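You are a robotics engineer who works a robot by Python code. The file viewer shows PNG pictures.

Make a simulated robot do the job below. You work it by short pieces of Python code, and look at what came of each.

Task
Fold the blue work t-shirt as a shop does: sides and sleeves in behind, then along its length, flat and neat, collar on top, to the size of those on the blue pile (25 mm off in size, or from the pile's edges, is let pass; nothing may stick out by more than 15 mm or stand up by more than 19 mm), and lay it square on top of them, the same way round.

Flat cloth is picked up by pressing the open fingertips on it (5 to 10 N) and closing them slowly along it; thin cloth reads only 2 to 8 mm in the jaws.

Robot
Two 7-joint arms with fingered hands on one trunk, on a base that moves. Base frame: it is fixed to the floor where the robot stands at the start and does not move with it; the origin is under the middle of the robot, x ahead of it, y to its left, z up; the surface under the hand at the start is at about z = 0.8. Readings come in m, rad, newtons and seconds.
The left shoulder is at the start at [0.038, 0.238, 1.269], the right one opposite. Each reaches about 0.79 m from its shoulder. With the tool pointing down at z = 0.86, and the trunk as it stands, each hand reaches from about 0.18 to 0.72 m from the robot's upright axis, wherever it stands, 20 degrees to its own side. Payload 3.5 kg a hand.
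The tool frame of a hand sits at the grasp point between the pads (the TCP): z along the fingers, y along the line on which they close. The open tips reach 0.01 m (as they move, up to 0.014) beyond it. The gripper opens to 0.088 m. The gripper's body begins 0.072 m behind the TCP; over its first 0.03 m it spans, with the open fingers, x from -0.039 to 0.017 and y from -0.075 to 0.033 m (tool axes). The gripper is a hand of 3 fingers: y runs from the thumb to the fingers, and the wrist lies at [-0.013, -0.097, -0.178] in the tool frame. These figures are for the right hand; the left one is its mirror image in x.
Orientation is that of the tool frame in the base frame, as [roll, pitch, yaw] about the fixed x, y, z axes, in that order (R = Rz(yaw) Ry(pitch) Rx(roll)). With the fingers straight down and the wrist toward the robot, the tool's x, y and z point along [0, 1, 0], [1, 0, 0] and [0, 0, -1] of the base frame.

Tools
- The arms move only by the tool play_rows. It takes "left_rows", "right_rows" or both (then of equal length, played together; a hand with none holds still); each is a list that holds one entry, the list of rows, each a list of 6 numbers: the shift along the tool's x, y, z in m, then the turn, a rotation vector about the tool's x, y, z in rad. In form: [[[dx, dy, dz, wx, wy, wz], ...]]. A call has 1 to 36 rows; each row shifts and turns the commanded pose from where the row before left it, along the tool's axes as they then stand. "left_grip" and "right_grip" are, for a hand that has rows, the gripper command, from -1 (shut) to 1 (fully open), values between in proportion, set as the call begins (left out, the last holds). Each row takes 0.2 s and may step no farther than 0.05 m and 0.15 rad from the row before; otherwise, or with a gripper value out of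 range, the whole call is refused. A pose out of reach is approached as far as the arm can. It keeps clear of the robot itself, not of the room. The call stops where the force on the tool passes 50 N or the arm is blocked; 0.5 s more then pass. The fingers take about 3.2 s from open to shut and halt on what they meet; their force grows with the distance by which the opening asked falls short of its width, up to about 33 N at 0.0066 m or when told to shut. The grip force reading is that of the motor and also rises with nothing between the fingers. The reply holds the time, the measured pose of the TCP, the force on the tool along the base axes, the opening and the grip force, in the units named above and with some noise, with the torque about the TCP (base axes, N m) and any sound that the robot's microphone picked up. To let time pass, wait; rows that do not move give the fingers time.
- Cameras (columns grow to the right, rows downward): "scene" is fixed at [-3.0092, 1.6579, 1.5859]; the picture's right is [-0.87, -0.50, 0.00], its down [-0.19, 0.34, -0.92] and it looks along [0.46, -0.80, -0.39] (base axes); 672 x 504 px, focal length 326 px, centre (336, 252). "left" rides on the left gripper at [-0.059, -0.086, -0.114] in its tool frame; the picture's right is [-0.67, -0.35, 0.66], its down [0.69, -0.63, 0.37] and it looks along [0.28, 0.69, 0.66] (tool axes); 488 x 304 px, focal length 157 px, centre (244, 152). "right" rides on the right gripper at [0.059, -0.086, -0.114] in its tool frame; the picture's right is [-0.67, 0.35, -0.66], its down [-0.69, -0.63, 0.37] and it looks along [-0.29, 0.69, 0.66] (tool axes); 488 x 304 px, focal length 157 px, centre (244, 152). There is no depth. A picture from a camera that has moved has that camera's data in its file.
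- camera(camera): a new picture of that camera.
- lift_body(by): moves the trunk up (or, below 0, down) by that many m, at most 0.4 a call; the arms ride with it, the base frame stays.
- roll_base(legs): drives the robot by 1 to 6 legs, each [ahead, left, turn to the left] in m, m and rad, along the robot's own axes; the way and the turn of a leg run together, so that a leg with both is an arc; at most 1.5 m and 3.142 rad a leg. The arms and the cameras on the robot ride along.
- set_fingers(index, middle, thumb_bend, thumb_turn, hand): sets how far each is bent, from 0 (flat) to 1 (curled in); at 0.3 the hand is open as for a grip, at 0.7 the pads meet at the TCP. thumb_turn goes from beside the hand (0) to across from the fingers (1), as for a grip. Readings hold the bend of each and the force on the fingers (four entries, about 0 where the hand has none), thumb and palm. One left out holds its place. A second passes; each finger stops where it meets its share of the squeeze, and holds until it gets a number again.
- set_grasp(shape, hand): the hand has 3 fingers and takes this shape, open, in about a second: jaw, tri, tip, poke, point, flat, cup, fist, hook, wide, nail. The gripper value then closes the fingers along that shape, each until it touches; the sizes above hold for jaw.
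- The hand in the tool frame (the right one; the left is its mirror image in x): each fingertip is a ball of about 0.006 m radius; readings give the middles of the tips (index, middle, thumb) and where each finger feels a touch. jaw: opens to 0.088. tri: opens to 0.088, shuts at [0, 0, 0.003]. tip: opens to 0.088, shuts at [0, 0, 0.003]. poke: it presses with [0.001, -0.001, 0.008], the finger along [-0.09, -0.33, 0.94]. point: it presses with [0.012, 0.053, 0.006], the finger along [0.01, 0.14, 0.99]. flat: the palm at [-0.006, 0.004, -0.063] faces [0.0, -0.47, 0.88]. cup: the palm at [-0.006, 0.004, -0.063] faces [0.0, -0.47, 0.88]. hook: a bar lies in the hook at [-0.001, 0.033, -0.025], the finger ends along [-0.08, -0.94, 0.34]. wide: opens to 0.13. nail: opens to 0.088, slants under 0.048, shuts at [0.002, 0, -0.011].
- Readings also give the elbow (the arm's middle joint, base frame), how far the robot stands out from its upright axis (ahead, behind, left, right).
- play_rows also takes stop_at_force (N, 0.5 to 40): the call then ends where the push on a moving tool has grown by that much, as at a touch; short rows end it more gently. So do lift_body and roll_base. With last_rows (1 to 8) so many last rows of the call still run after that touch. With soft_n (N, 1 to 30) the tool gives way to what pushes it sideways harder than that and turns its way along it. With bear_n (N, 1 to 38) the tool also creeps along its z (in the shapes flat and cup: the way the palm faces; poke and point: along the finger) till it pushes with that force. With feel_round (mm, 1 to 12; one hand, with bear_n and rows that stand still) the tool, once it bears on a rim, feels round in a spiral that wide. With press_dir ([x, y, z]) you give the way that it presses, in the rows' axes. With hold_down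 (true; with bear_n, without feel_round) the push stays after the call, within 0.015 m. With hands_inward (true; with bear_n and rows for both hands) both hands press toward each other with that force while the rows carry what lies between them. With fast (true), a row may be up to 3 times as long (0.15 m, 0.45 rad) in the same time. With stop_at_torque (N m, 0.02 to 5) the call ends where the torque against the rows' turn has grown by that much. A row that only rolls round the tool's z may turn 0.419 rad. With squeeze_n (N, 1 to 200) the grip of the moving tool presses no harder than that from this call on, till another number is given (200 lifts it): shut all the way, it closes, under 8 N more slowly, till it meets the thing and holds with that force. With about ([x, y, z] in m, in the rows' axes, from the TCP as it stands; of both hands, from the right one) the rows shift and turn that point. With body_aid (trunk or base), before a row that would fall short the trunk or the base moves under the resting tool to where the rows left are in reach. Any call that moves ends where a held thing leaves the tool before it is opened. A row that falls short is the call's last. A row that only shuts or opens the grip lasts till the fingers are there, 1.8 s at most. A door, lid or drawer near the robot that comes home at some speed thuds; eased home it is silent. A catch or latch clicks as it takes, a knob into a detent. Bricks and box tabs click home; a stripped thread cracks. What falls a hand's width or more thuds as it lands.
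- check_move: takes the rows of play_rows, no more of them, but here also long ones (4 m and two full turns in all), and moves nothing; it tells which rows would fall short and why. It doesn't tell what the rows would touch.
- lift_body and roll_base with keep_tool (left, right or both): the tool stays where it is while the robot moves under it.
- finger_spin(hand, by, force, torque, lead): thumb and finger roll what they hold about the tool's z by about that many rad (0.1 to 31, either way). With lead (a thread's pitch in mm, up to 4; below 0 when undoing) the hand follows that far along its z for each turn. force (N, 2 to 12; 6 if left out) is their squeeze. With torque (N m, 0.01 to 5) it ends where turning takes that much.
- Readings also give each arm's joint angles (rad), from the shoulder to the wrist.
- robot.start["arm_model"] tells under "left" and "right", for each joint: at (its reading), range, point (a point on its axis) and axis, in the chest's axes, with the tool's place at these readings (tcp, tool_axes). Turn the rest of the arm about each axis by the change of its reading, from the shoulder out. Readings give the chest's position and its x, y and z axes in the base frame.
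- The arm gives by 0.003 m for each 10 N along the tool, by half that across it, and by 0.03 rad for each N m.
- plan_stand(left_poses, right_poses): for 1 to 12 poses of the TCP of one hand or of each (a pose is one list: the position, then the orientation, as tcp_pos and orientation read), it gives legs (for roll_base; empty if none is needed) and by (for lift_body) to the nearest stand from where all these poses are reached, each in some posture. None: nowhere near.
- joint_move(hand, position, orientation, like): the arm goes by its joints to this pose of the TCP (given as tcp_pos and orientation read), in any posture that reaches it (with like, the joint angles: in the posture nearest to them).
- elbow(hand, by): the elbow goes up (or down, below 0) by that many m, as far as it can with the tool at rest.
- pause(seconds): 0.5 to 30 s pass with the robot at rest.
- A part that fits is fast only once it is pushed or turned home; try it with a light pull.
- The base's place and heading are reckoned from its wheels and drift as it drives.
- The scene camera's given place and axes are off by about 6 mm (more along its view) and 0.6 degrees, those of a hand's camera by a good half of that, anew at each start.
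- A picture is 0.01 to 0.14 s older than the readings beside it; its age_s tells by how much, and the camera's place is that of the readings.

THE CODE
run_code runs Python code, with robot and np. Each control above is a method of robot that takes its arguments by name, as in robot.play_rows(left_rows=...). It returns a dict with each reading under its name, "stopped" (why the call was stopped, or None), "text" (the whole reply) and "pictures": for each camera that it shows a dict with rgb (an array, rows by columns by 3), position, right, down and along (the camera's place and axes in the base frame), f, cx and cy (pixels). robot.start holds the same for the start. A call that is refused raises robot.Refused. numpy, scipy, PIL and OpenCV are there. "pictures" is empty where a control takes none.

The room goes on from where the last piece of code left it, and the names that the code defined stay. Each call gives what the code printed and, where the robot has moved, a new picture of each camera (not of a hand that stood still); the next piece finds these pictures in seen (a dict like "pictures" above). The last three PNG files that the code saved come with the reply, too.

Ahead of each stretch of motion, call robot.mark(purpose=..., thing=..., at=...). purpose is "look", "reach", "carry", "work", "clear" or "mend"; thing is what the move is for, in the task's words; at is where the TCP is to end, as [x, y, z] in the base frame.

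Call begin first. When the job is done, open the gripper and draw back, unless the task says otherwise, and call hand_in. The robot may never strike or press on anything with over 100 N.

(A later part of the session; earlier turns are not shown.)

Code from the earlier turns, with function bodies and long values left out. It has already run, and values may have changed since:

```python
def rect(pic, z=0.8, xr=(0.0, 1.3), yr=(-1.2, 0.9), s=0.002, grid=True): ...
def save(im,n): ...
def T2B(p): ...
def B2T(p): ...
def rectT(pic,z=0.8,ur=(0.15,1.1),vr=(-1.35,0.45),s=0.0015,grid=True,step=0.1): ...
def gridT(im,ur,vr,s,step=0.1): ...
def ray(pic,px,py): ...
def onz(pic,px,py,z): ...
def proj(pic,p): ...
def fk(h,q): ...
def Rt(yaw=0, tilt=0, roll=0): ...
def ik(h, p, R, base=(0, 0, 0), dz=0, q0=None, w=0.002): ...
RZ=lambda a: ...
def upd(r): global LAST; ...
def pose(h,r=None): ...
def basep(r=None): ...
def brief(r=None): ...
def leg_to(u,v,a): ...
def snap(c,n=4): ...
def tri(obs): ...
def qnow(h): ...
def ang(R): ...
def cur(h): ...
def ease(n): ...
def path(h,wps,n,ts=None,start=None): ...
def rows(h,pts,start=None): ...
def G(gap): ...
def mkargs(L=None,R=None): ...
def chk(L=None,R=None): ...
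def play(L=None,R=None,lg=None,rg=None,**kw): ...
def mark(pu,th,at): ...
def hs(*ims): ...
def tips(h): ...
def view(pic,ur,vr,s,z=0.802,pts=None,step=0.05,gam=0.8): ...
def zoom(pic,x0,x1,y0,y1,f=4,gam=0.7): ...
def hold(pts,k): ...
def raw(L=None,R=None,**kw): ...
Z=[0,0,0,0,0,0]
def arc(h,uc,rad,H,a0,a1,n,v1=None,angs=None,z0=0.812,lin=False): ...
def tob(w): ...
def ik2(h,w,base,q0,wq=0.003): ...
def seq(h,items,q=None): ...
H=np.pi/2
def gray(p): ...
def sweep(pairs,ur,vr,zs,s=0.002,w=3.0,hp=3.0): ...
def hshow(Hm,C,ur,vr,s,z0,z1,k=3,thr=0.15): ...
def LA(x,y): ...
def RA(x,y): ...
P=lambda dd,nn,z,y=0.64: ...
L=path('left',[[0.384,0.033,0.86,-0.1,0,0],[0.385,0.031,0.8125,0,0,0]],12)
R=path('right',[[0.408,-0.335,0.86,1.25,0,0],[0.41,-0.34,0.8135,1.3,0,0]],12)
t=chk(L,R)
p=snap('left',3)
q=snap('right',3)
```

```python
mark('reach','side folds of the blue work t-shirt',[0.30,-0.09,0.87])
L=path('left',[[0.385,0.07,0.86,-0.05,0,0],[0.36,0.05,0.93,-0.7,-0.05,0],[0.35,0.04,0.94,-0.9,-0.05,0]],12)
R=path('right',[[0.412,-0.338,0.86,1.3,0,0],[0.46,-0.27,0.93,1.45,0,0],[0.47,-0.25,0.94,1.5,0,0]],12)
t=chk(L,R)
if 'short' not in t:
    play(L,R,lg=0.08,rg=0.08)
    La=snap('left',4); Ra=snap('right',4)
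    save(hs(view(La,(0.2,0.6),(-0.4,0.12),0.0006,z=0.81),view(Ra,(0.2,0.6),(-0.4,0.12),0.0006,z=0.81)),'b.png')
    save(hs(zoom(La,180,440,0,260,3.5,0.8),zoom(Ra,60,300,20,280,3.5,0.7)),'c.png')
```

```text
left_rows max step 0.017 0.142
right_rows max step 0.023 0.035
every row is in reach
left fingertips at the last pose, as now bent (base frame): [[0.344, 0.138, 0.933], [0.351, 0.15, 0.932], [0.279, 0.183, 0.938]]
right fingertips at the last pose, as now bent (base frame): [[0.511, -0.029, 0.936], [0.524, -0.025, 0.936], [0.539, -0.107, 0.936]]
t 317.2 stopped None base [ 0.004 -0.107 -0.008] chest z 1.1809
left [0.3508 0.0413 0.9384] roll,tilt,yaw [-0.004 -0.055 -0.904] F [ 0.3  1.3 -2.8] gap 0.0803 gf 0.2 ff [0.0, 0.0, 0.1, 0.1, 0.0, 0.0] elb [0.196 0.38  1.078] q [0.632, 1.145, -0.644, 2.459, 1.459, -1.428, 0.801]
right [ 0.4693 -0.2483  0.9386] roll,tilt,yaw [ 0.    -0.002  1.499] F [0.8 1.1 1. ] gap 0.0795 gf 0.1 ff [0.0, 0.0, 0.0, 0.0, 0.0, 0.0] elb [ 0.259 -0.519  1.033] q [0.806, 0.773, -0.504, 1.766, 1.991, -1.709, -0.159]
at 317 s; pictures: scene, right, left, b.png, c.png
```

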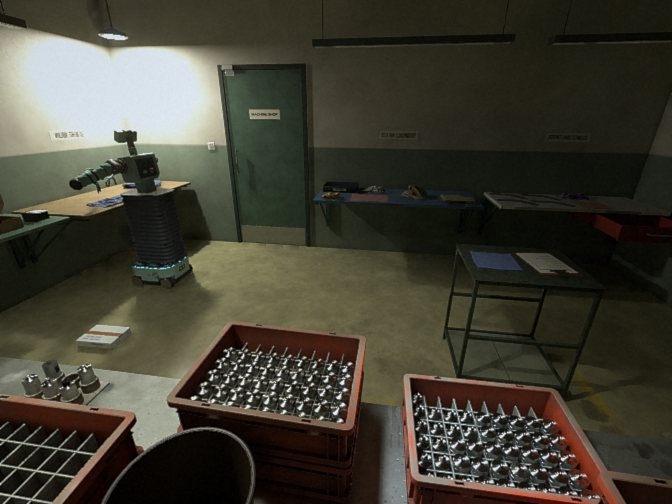

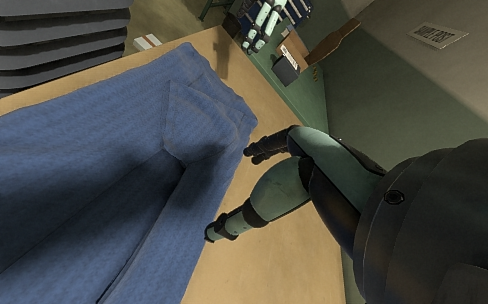

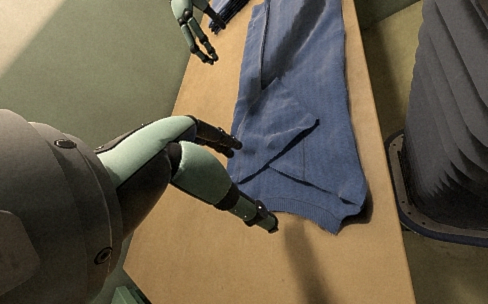

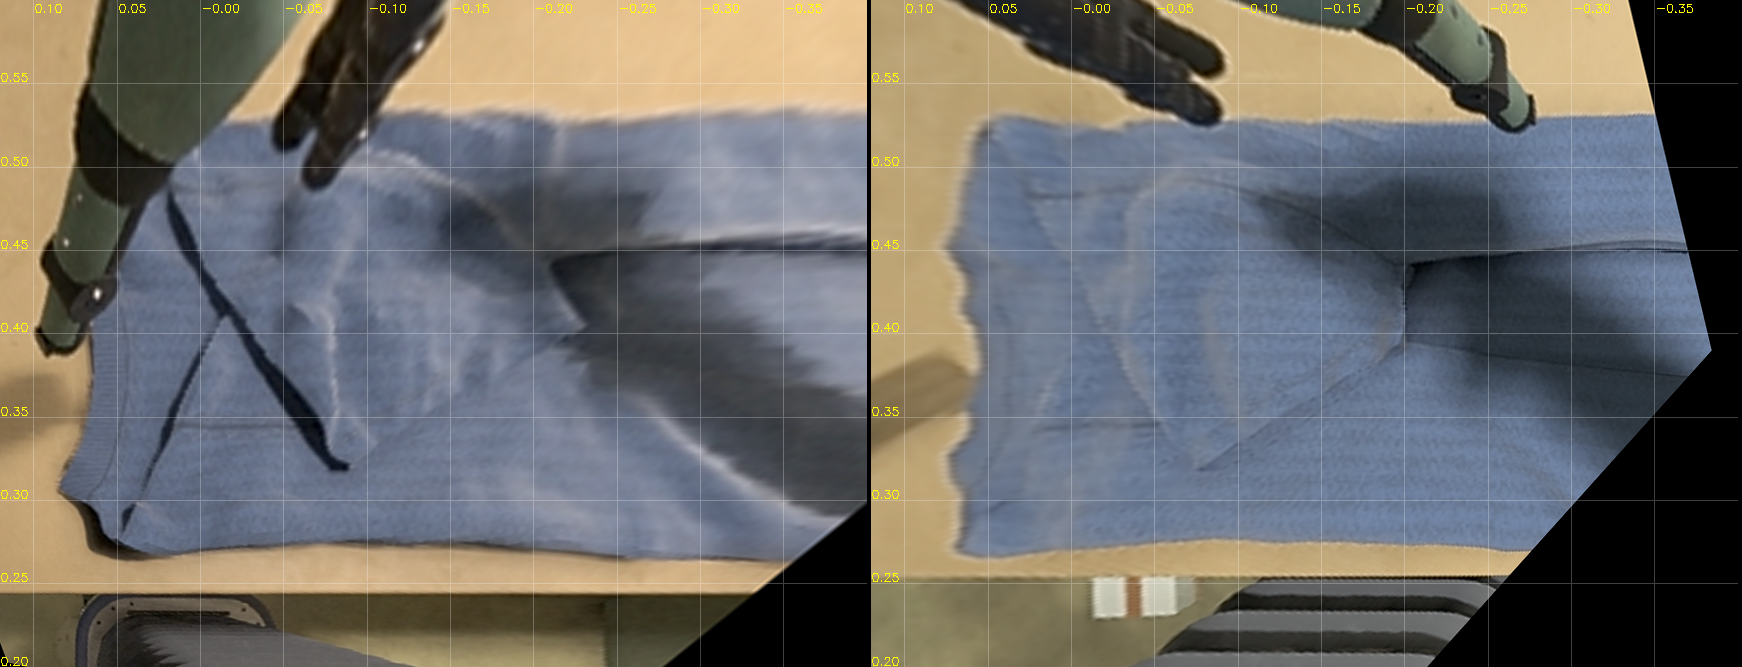

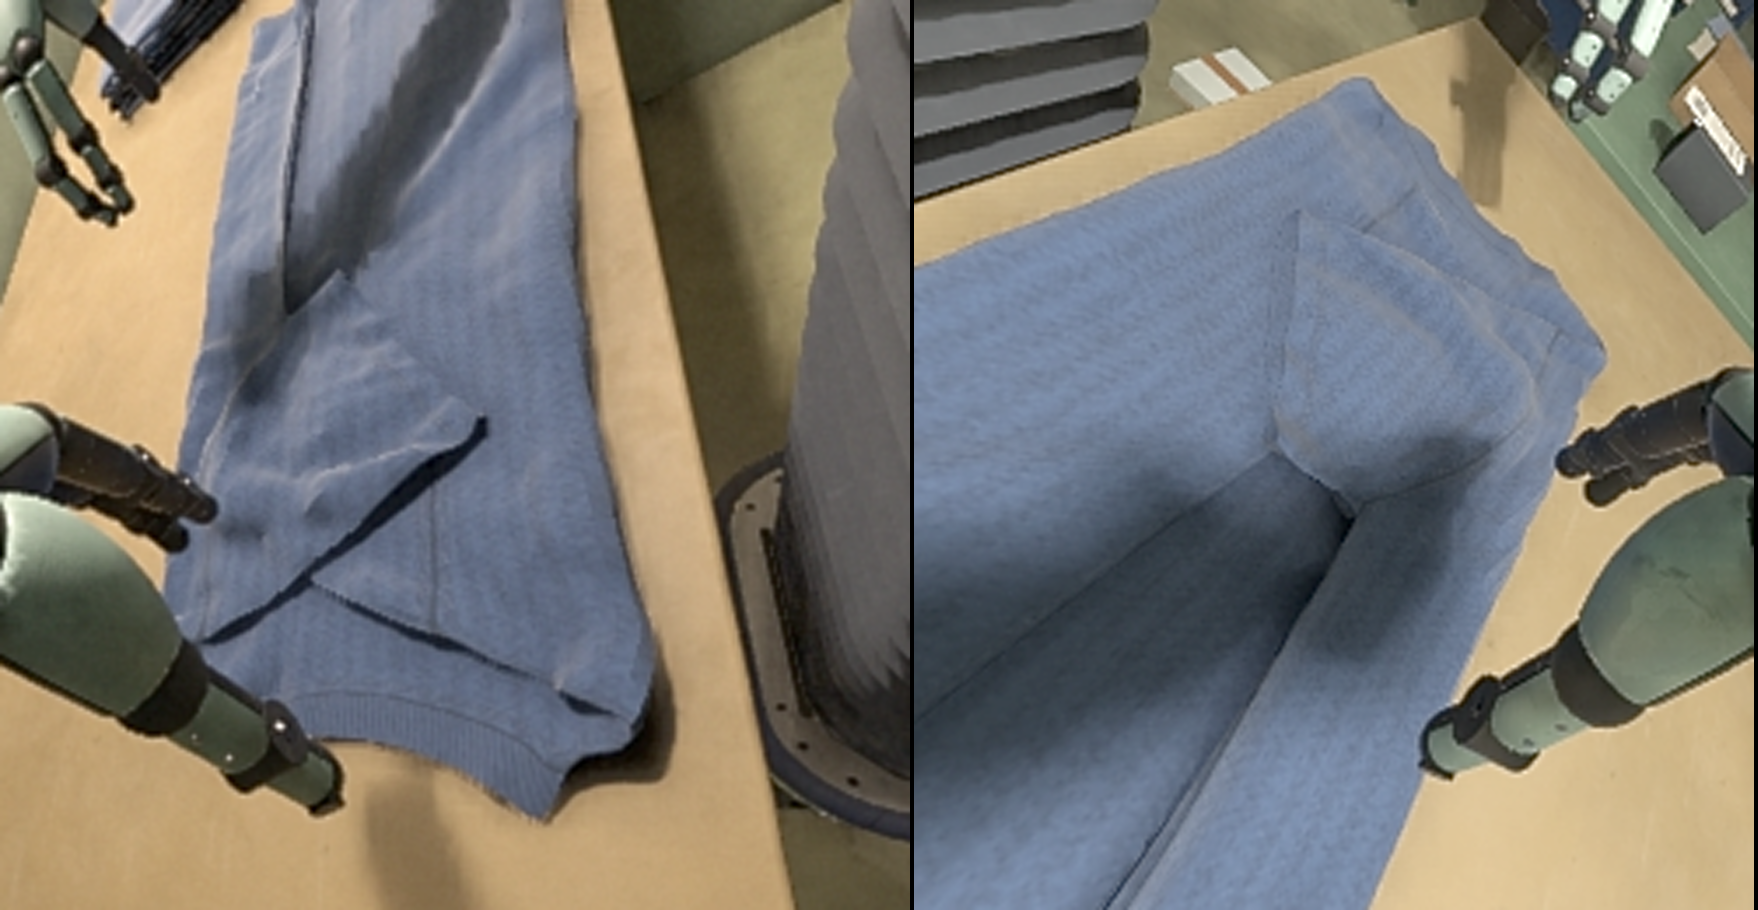

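```python
mark('work','near side fold of the blue work t-shirt',[0.27,-0.10,0.816])
L=path('left',[[0.31,-0.085,0.875,-1.5,0,0],[0.303,-0.105,0.8158,-H,0,0]],12)
R=path('right',[[0.508,-0.125,0.875,H,0,0],[0.512,-0.11,0.8142,H,0,0]],12)
L2=path('left',[[0.288,-0.101,0.8158,-H,0,0]],5,start=L[-1])
L=np.vstack([hold(L,1),L2]); R=hold(R,6)
t=chk(L,R)
if 'short' not in t:
    play(L,R)
    p=snap('left',3); q=snap('right',3)
    save(hs(view(p,(0.2,0.6),(-0.3,0.12),0.0006,z=0.808,pts=tips('left')),view(q,(0.2,0.6),(-0.3,0.12),0.0006,z=0.808,pts=tips('right'))),'b.png')
```

```text
left_rows max step 0.022 0.093
right_rows max step 0.023 0.013
every row is in reach
left fingertips at the last pose, as now bent (base frame): [[0.317, -0.039, 0.813], [0.331, -0.033, 0.812], [0.289, 0.05, 0.813]]
right fingertips at the last pose, as now bent (base frame): [[0.497, 0.119, 0.811], [0.51, 0.124, 0.811], [0.535, 0.034, 0.812]]
t 321.9 stopped None base [ 0.004 -0.107 -0.008] chest z 1.1816
left [ 0.2882 -0.1016  0.8156] roll,tilt,yaw [ 0.002  0.    -1.565] F [-0.   0.5  0.7] gap 0.0803 gf 0.0 ff [0.0, 0.0, 0.1, 0.0, 0.1, 0.1] elb [0.218 0.269 0.964] q [0.609, 0.634, -1.03, 2.149, 1.264, -1.323, 0.145]
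right [ 0.5124 -0.1103  0.814 ] roll,tilt,yaw [-0.003 -0.006  1.576] F [ 0.6 -1.5  3.1] gap 0.0803 gf 0.1 ff [0.1, 0.0, 0.1, 0.1, 0.0, 0.1] elb [ 0.292 -0.379  0.992] q [0.902, 0.286, -0.658, 1.19, 1.628, -1.482, -0.504]
at 322 s; pictures: scene, right, left, b.png
```

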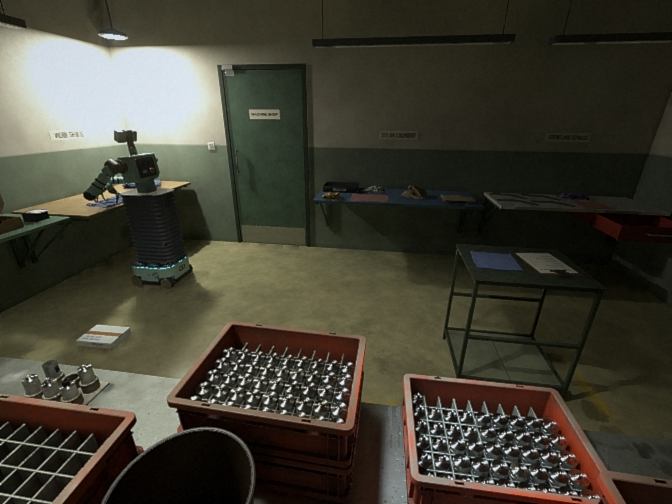

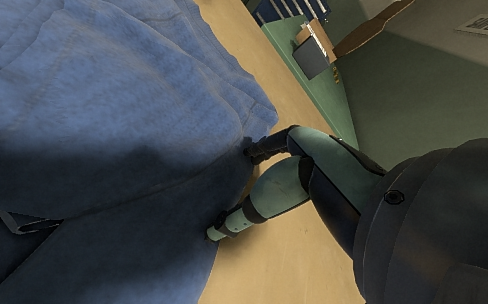

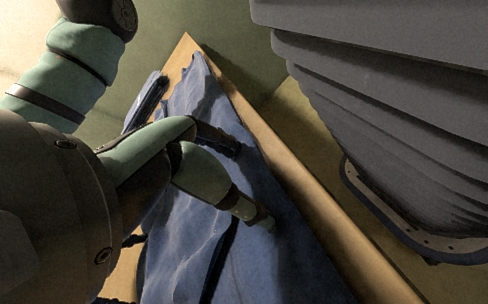

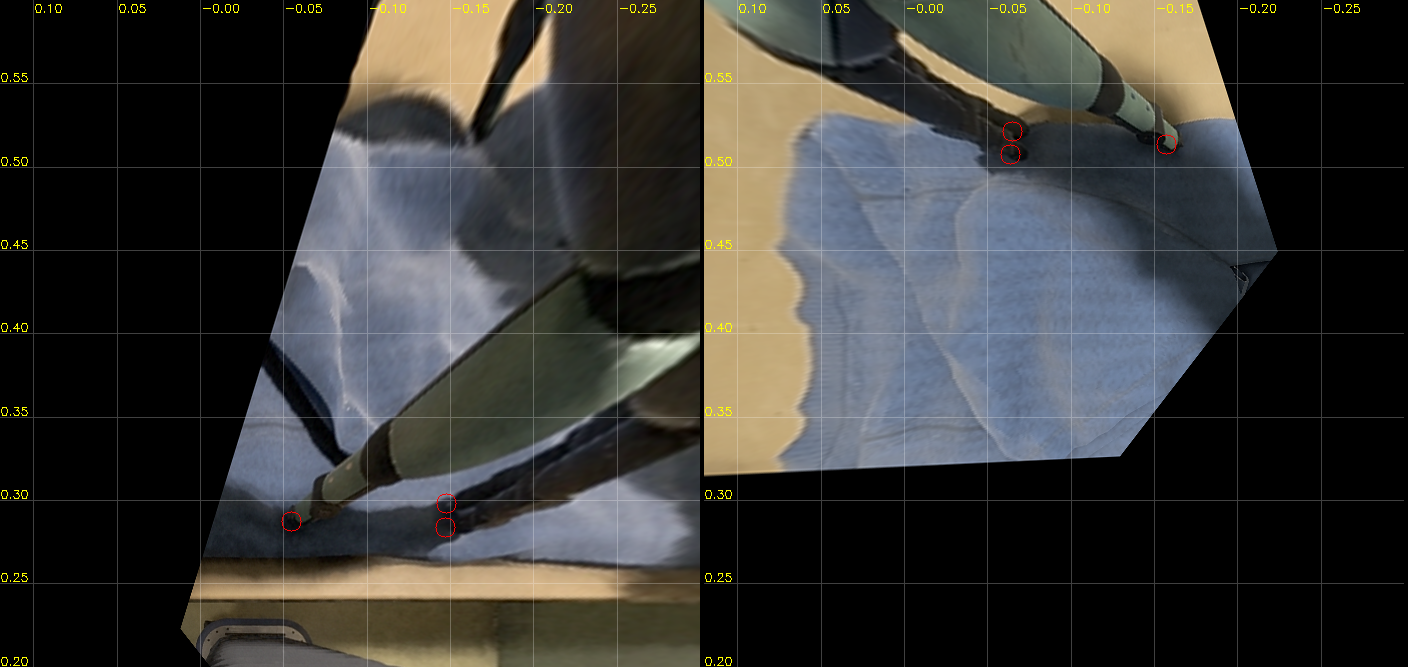

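```python
L=path('left',[[0.271,-0.096,0.8153,-H,0,0]],6)
play(L,None)
p=snap('left',3); q=snap('right',3)
save(hs(view(p,(0.2,0.6),(-0.3,0.12),0.0006,z=0.808,pts=tips('left')),view(q,(0.2,0.6),(-0.3,0.12),0.0006,z=0.808,pts=tips('right'))),'b.png')
```

```text
t 323.6 stopped None base [ 0.005 -0.107 -0.008] chest z 1.1816
left [ 0.2713 -0.0965  0.815 ] roll,tilt,yaw [ 0.     0.002 -1.572] F [ 0.6  0.5 -0.5] gap 0.0803 gf 0.1 ff [0.1, 0.0, 0.0, 0.0, 0.0, 0.1] elb [0.208 0.276 0.962] q [0.576, 0.654, -1.044, 2.201, 1.234, -1.326, 0.162]
right [ 0.5125 -0.1104  0.8139] roll,tilt,yaw [-0.003 -0.006  1.576] F [ 0.6 -1.6  2.9] gap 0.0806 gf 0.1 ff [0.0, 0.1, 0.0, 0.0, 0.0, 0.0] elb [ 0.292 -0.379  0.992] q [0.902, 0.286, -0.658, 1.19, 1.628, -1.482, -0.506]
at 324 s; pictures: scene, left, b.png
```

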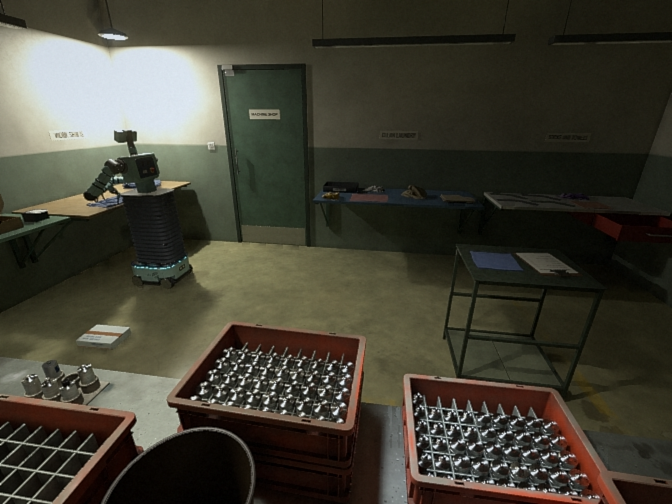

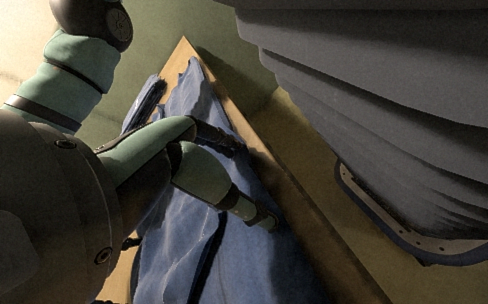

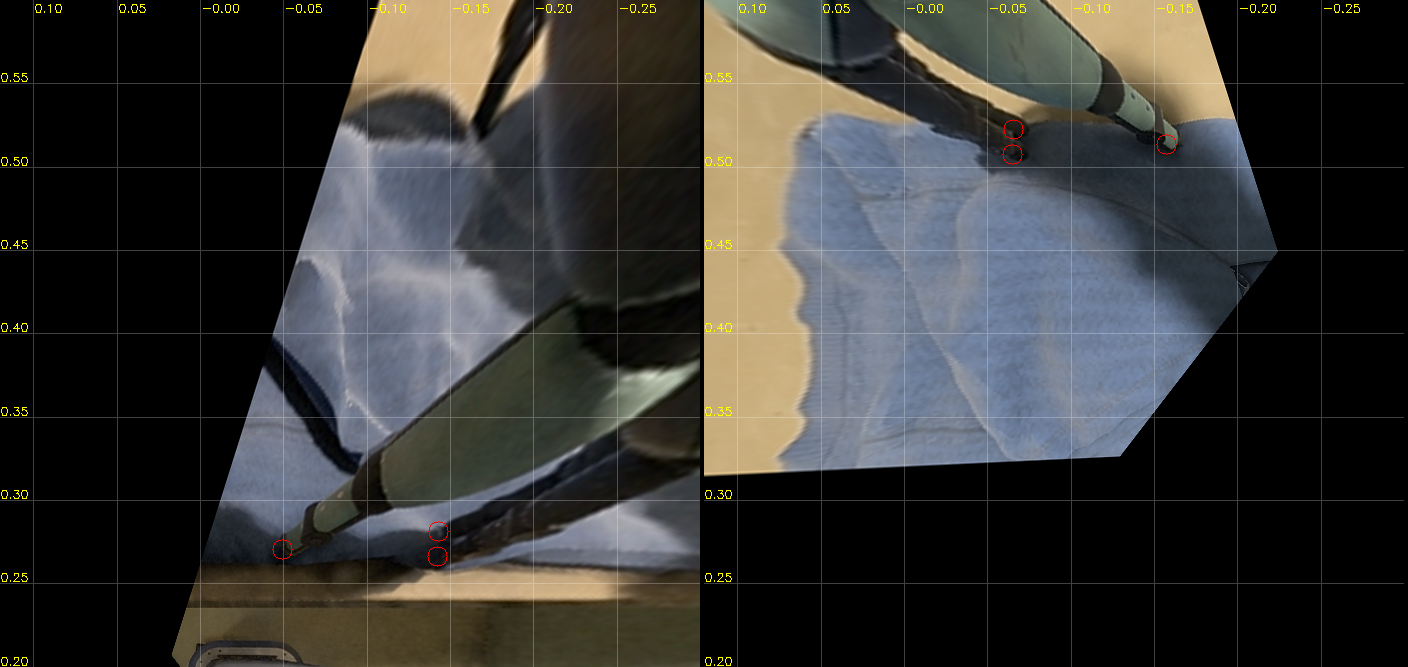

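```python
mark('clear','blue work t-shirt',[0.33,0.03,0.94])
L=path('left',[[0.272,-0.095,0.85,-H,0,0],[0.31,-0.03,0.925,-1.2,0,0],[0.33,0.04,0.95,-0.95,0,0]],12)
R=path('right',[[0.513,-0.112,0.85,H,0,0],[0.50,-0.17,0.925,H,0,0],[0.49,-0.25,0.95,H,0,0]],12)
t=chk(L,R)
if 'short' not in t:
    play(L,R,lg=0.04,rg=0.04)
    Lb=snap('left',4); Rb=snap('right',4)
    save(hs(view(Lb,(0.2,0.6),(-0.7,0.12),0.0008,z=0.806),view(Rb,(0.2,0.6),(-0.45,0.12),0.0008,z=0.806)),'b.png')
    save(hs(zoom(Lb,180,440,0,260,3.5,0.8),zoom(Rb,60,300,20,280,3.5,0.7)),'c.png')
```

```text
left_rows max step 0.026 0.108
right_rows max step 0.027 0.004
every row is in reach
left fingertips at the last pose, as now bent (base frame): [[0.33, 0.125, 0.947], [0.338, 0.137, 0.947], [0.256, 0.181, 0.948]]
right fingertips at the last pose, as now bent (base frame): [[0.526, -0.02, 0.946], [0.54, -0.016, 0.947], [0.563, -0.105, 0.948]]
t 326.6 stopped None base [ 0.004 -0.107 -0.008] chest z 1.1814
left [0.3315 0.0407 0.9496] roll,tilt,yaw [-0.002 -0.004 -0.951] F [-0.2  0.7  0.1] gap 0.0397 gf 0.1 ff [0.1, 0.1, 0.0, 0.0, 0.1, 0.0] elb [0.133 0.183 0.891] q [0.274, 0.195, -0.005, 2.519, 1.979, -2.782, 0.951]
right [ 0.4894 -0.25    0.9495] roll,tilt,yaw [-0.002  0.002  1.567] F [1.1 1.7 1.4] gap 0.0403 gf 0.1 ff [0.0, 0.1, 0.0, 0.0, 0.1, 0.0] elb [ 0.276 -0.506  1.043] q [0.876, 0.74, -0.499, 1.646, 2.068, -1.78, -0.239]
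at 327 s; pictures: scene, right, left, b.png, c.png
```

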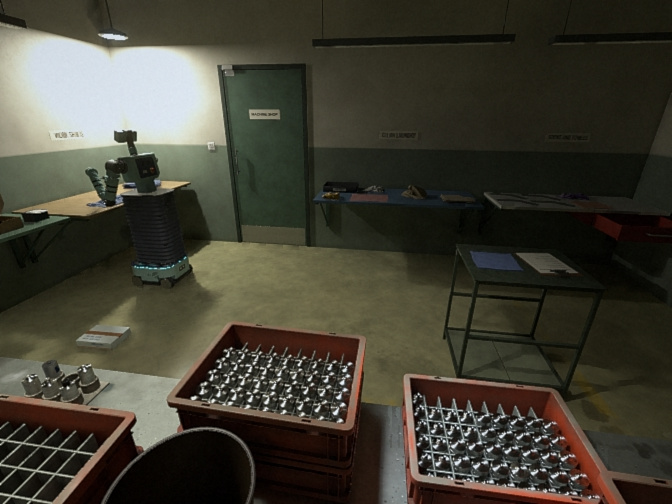

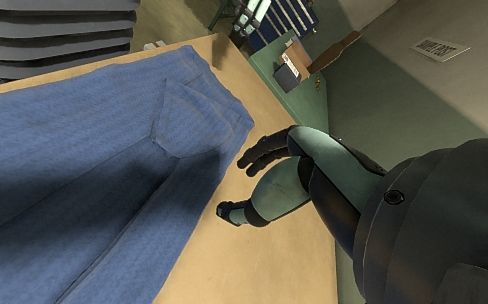

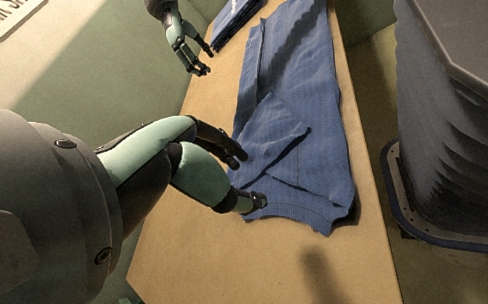

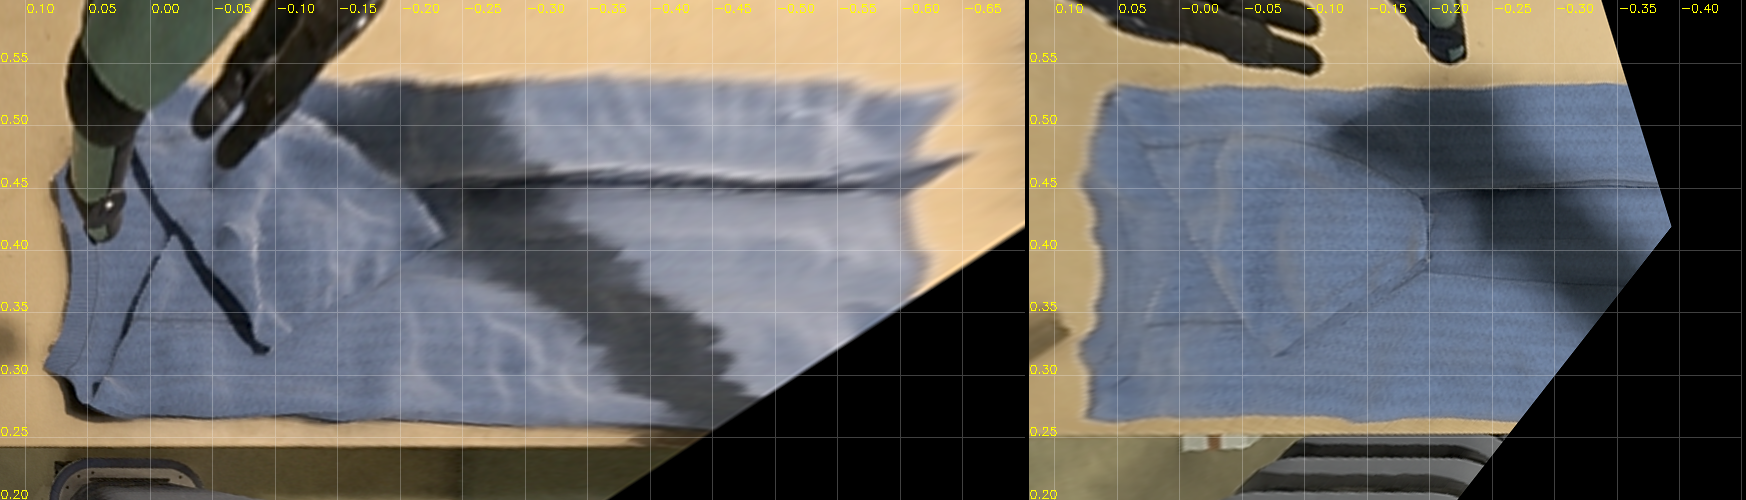

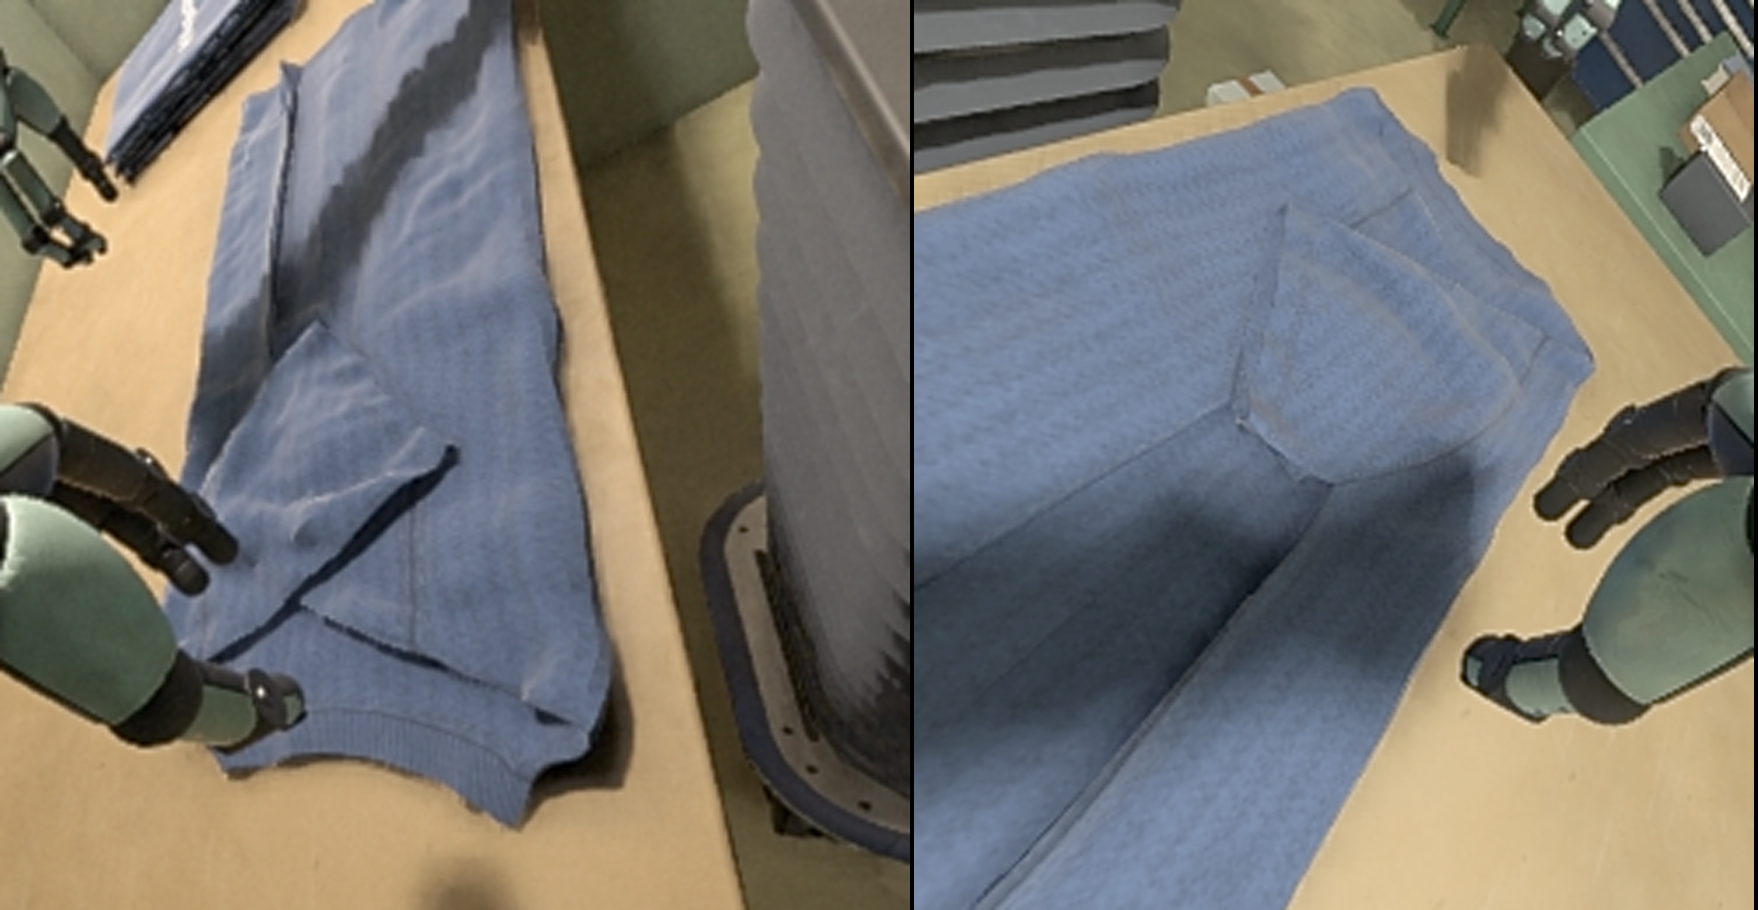

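```python
mark('reach','blue work t-shirt, length fold',[0.33,-0.10,0.95])
upd(robot.elbow(hand='left',by=0.17)); brief()
upd(robot.roll_base(legs=[leg_to(0.004,-0.25,0.0)])); brief()
Lc=snap('left',4); Rc=snap('right',4)
save(hs(view(Lc,(0.2,0.85),(-1.05,-0.1),0.001,z=0.806),view(Rc,(0.2,0.85),(-0.65,0.12),0.001,z=0.806)),'b.png')
save(hs(zoom(Lc,180,380,0,120,7,0.8)),'c.png')
```

```text
t 327.0 stopped None base [ 0.004 -0.107 -0.008] chest z 1.1814
left [0.3316 0.0403 0.9496] roll,tilt,yaw [ 0.    -0.006 -0.951] F [0.  0.6 0.4] gap 0.0397 gf 0.0 ff [0.0, 0.0, 0.1, 0.0, 0.0, 0.0] elb [0.133 0.183 0.892] q [0.276, 0.195, -0.007, 2.519, 1.977, -2.782, 0.951]
right [ 0.4896 -0.2502  0.9495] roll,tilt,yaw [-0.002  0.002  1.567] F [0.9 1.5 1.5] gap 0.0403 gf 0.2 ff [0.0, 0.0, 0.0, 0.0, 0.0, 0.0] elb [ 0.276 -0.506  1.043] q [0.876, 0.74, -0.501, 1.646, 2.068, -1.78, -0.239]
t 328.9 stopped None base [ 0.004 -0.25  -0.001] chest z 1.1813
left [ 0.3294 -0.1     0.9497] roll,tilt,yaw [ 0.    -0.006 -0.944] F [-2.1  0.6 -0.3] gap 0.0397 gf 0.0 ff [0.0, 0.0, 0.0, 0.1, 0.0, 0.1] elb [0.13  0.042 0.892] q [0.276, 0.195, -0.007, 2.519, 1.977, -2.782, 0.953]
right [ 0.4894 -0.3898  0.9496] roll,tilt,yaw [-0.002  0.004  1.574] F [-0.3  0.4  1.7] gap 0.0403 gf 0.0 ff [0.0, 0.0, 0.0, 0.0, 0.0, 0.0] elb [ 0.277 -0.647  1.043] q [0.876, 0.742, -0.499, 1.646, 2.07, -1.78, -0.239]
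at 329 s; pictures: scene, right, left, b.png, c.png
```

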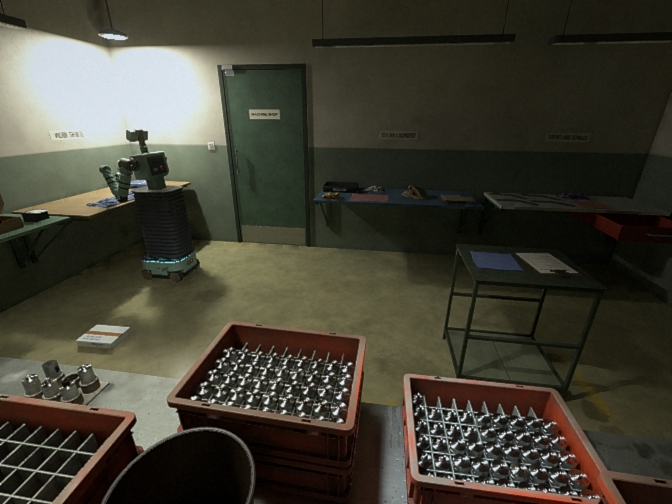

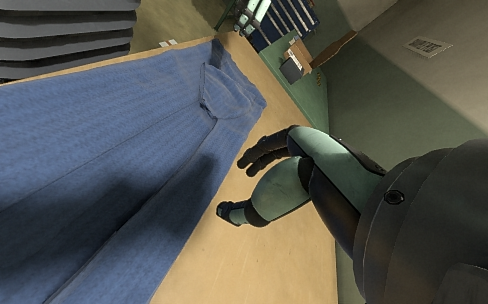

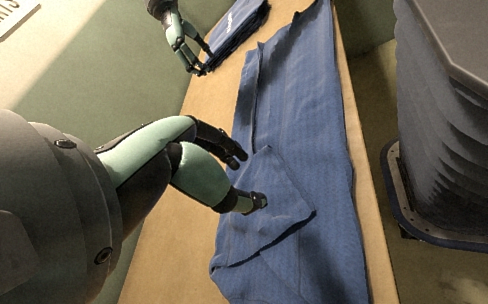

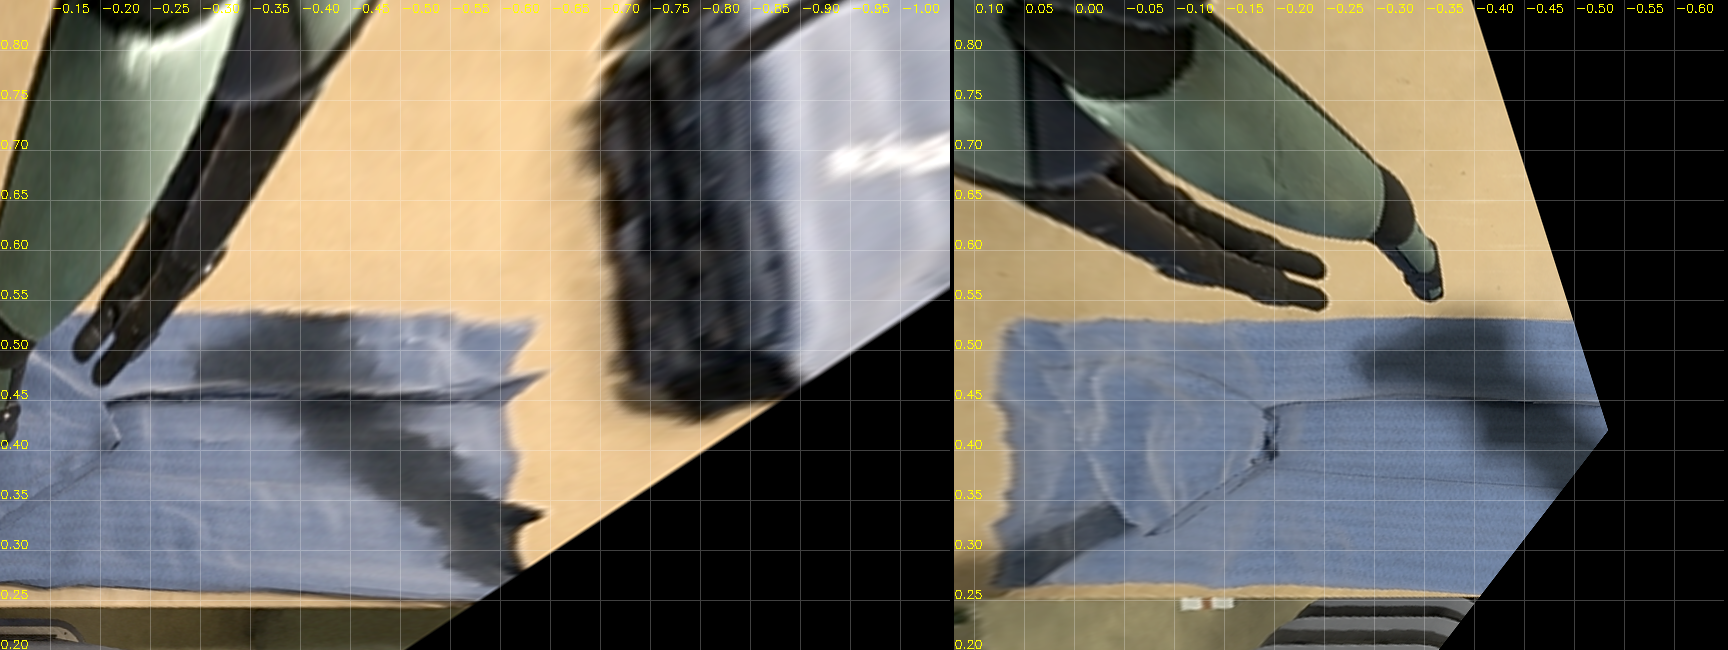

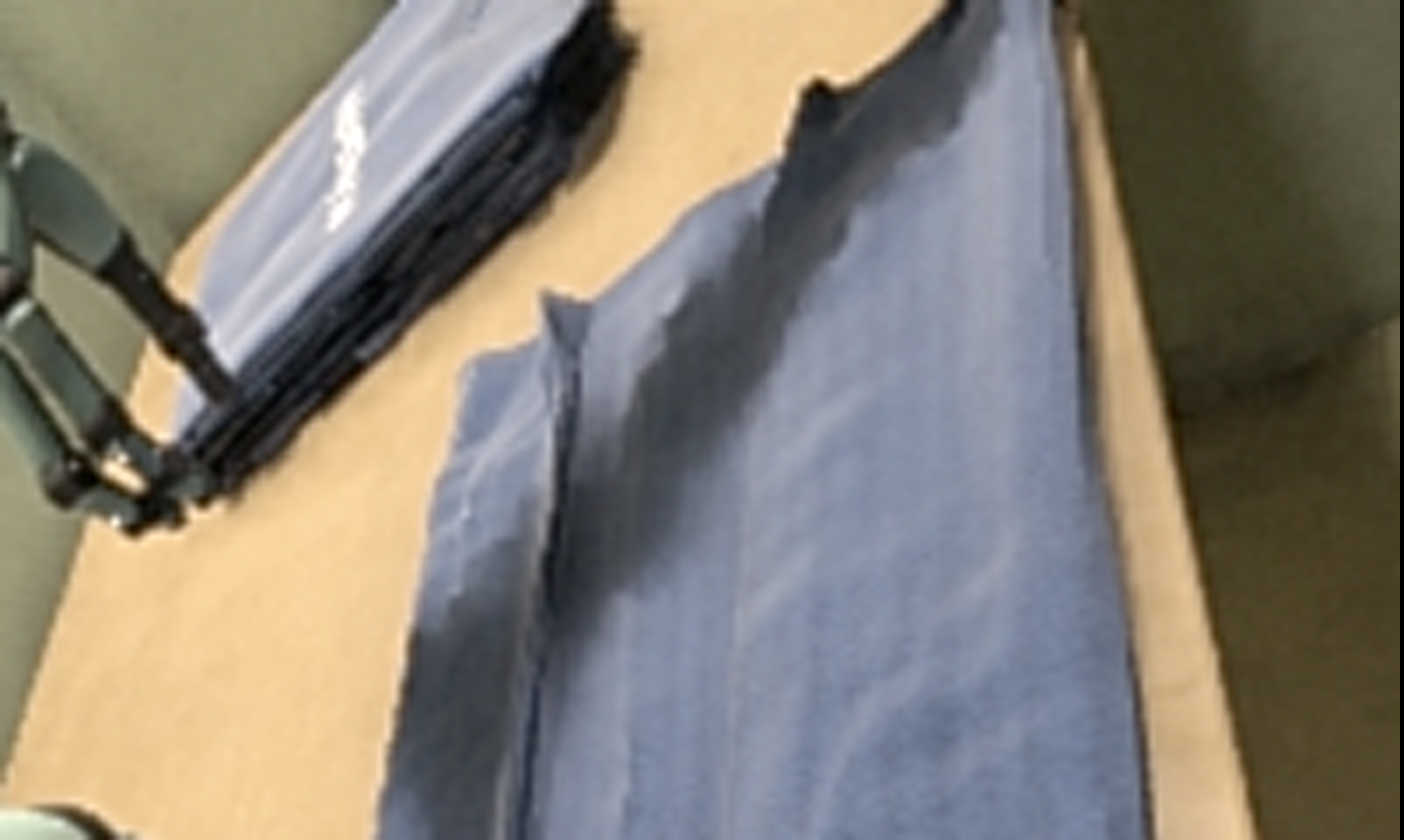

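```python
mark('reach','hem corners of the blue work t-shirt',[0.42,-0.62,0.89])
R=path('right',[[0.42,-0.56,0.95,1.0,0,0],[0.37,-0.68,0.93,0.6,0,0]],12)
t=chk(None,R)
if 'short' not in t:
    play(None,R,rg=0.02)
    R1p=snap('right',4)
    save(hs(zoom(R1p,0,488,0,304,2,0.8),view(R1p,(0.22,0.6),(-0.72,-0.4),0.0006,z=0.806)),'c.png')
```

```text
right_rows max step 0.036 0.111
every row is in reach
right fingertips at the last pose, as now bent (base frame): [[0.597, -0.481, 0.928], [0.61, -0.489, 0.928], [0.571, -0.527, 0.929]]
t 332.5 stopped None base [ 0.004 -0.25  -0.001] chest z 1.1824
left [ 0.3294 -0.1001  0.9498] roll,tilt,yaw [ 0.    -0.006 -0.944] F [-1.2  0.2  0.5] gap 0.0397 gf 0.0 ff [0.1, 0.0, 0.1, 0.0, 0.1, 0.0] elb [0.129 0.039 0.892] q [0.272, 0.187, -0.003, 2.512, 1.974, -2.786, 0.942]
right [ 0.3704 -0.6791  0.9305] roll,tilt,yaw [-0.002  0.002  0.604] F [ 0.1 -0.7  1.5] gap 0.0191 gf 0.0 ff [0.1, 0.0, 0.1, 0.1, 0.1, 0.0] elb [ 0.014 -0.769  1.063] q [-0.213, 1.133, 0.377, 2.002, 1.876, -1.395, -0.051]
at 332 s; pictures: scene, right, c.png
```

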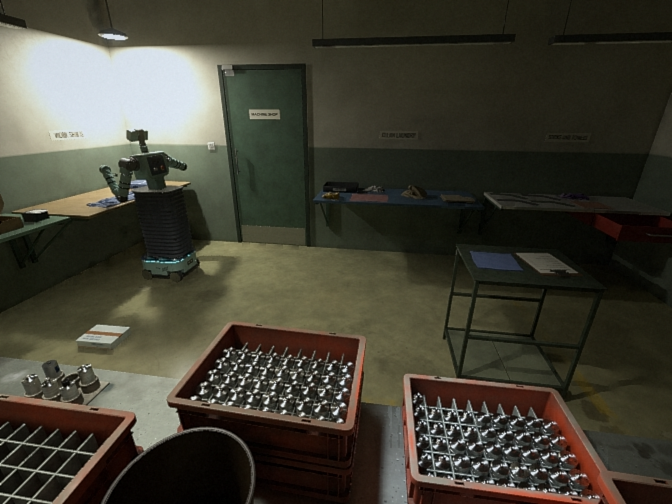

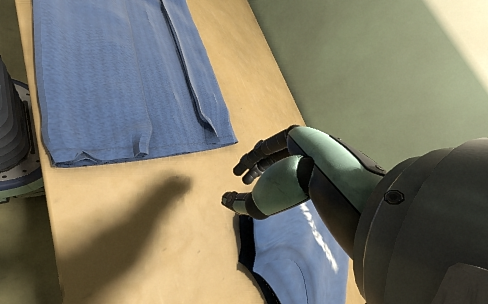

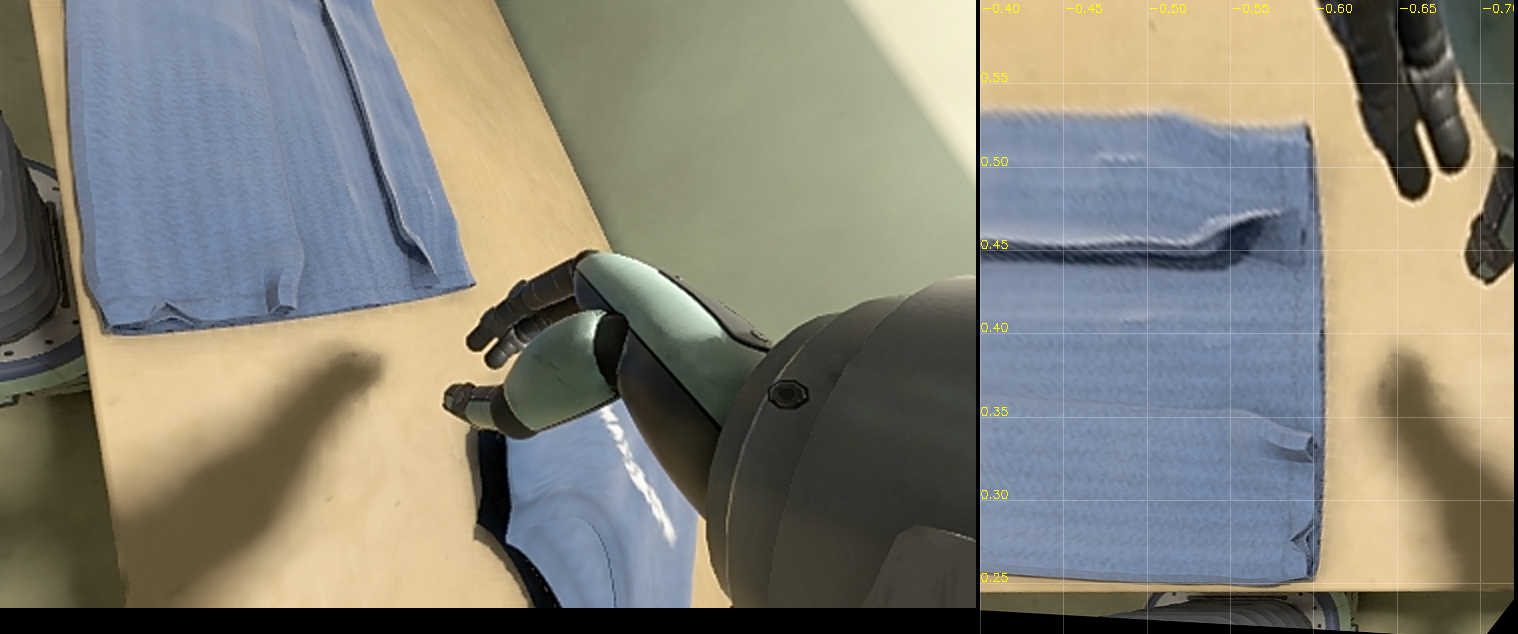

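```python
save(hs(zoom(R1p,30,250,100,180,7,0.8)),'c.png')
print('far curl',tri([(R1p,218,136),(Lc,180+543/7,290/7)]).round(4))
print('near curl',tri([(R1p,141,153),(Lc,180+815/7,80/7)]).round(4))
print('far corner',tri([(R1p,236,141),(Lc,180+467/7,362/7)]).round(4))
save(hs(view(R1p,(0.38,0.8),(-1.0,-0.68),0.0006,z=0.84),zoom(R1p,220,370,190,304,6,0.8)),'p.png')
```

```text
far curl [ 0.4528 -0.5885  0.8309]
near curl [ 0.3266 -0.602   0.8236]
far corner [ 0.5063 -0.5981  0.821 ]
at 332 s; pictures: c.png, p.png
```

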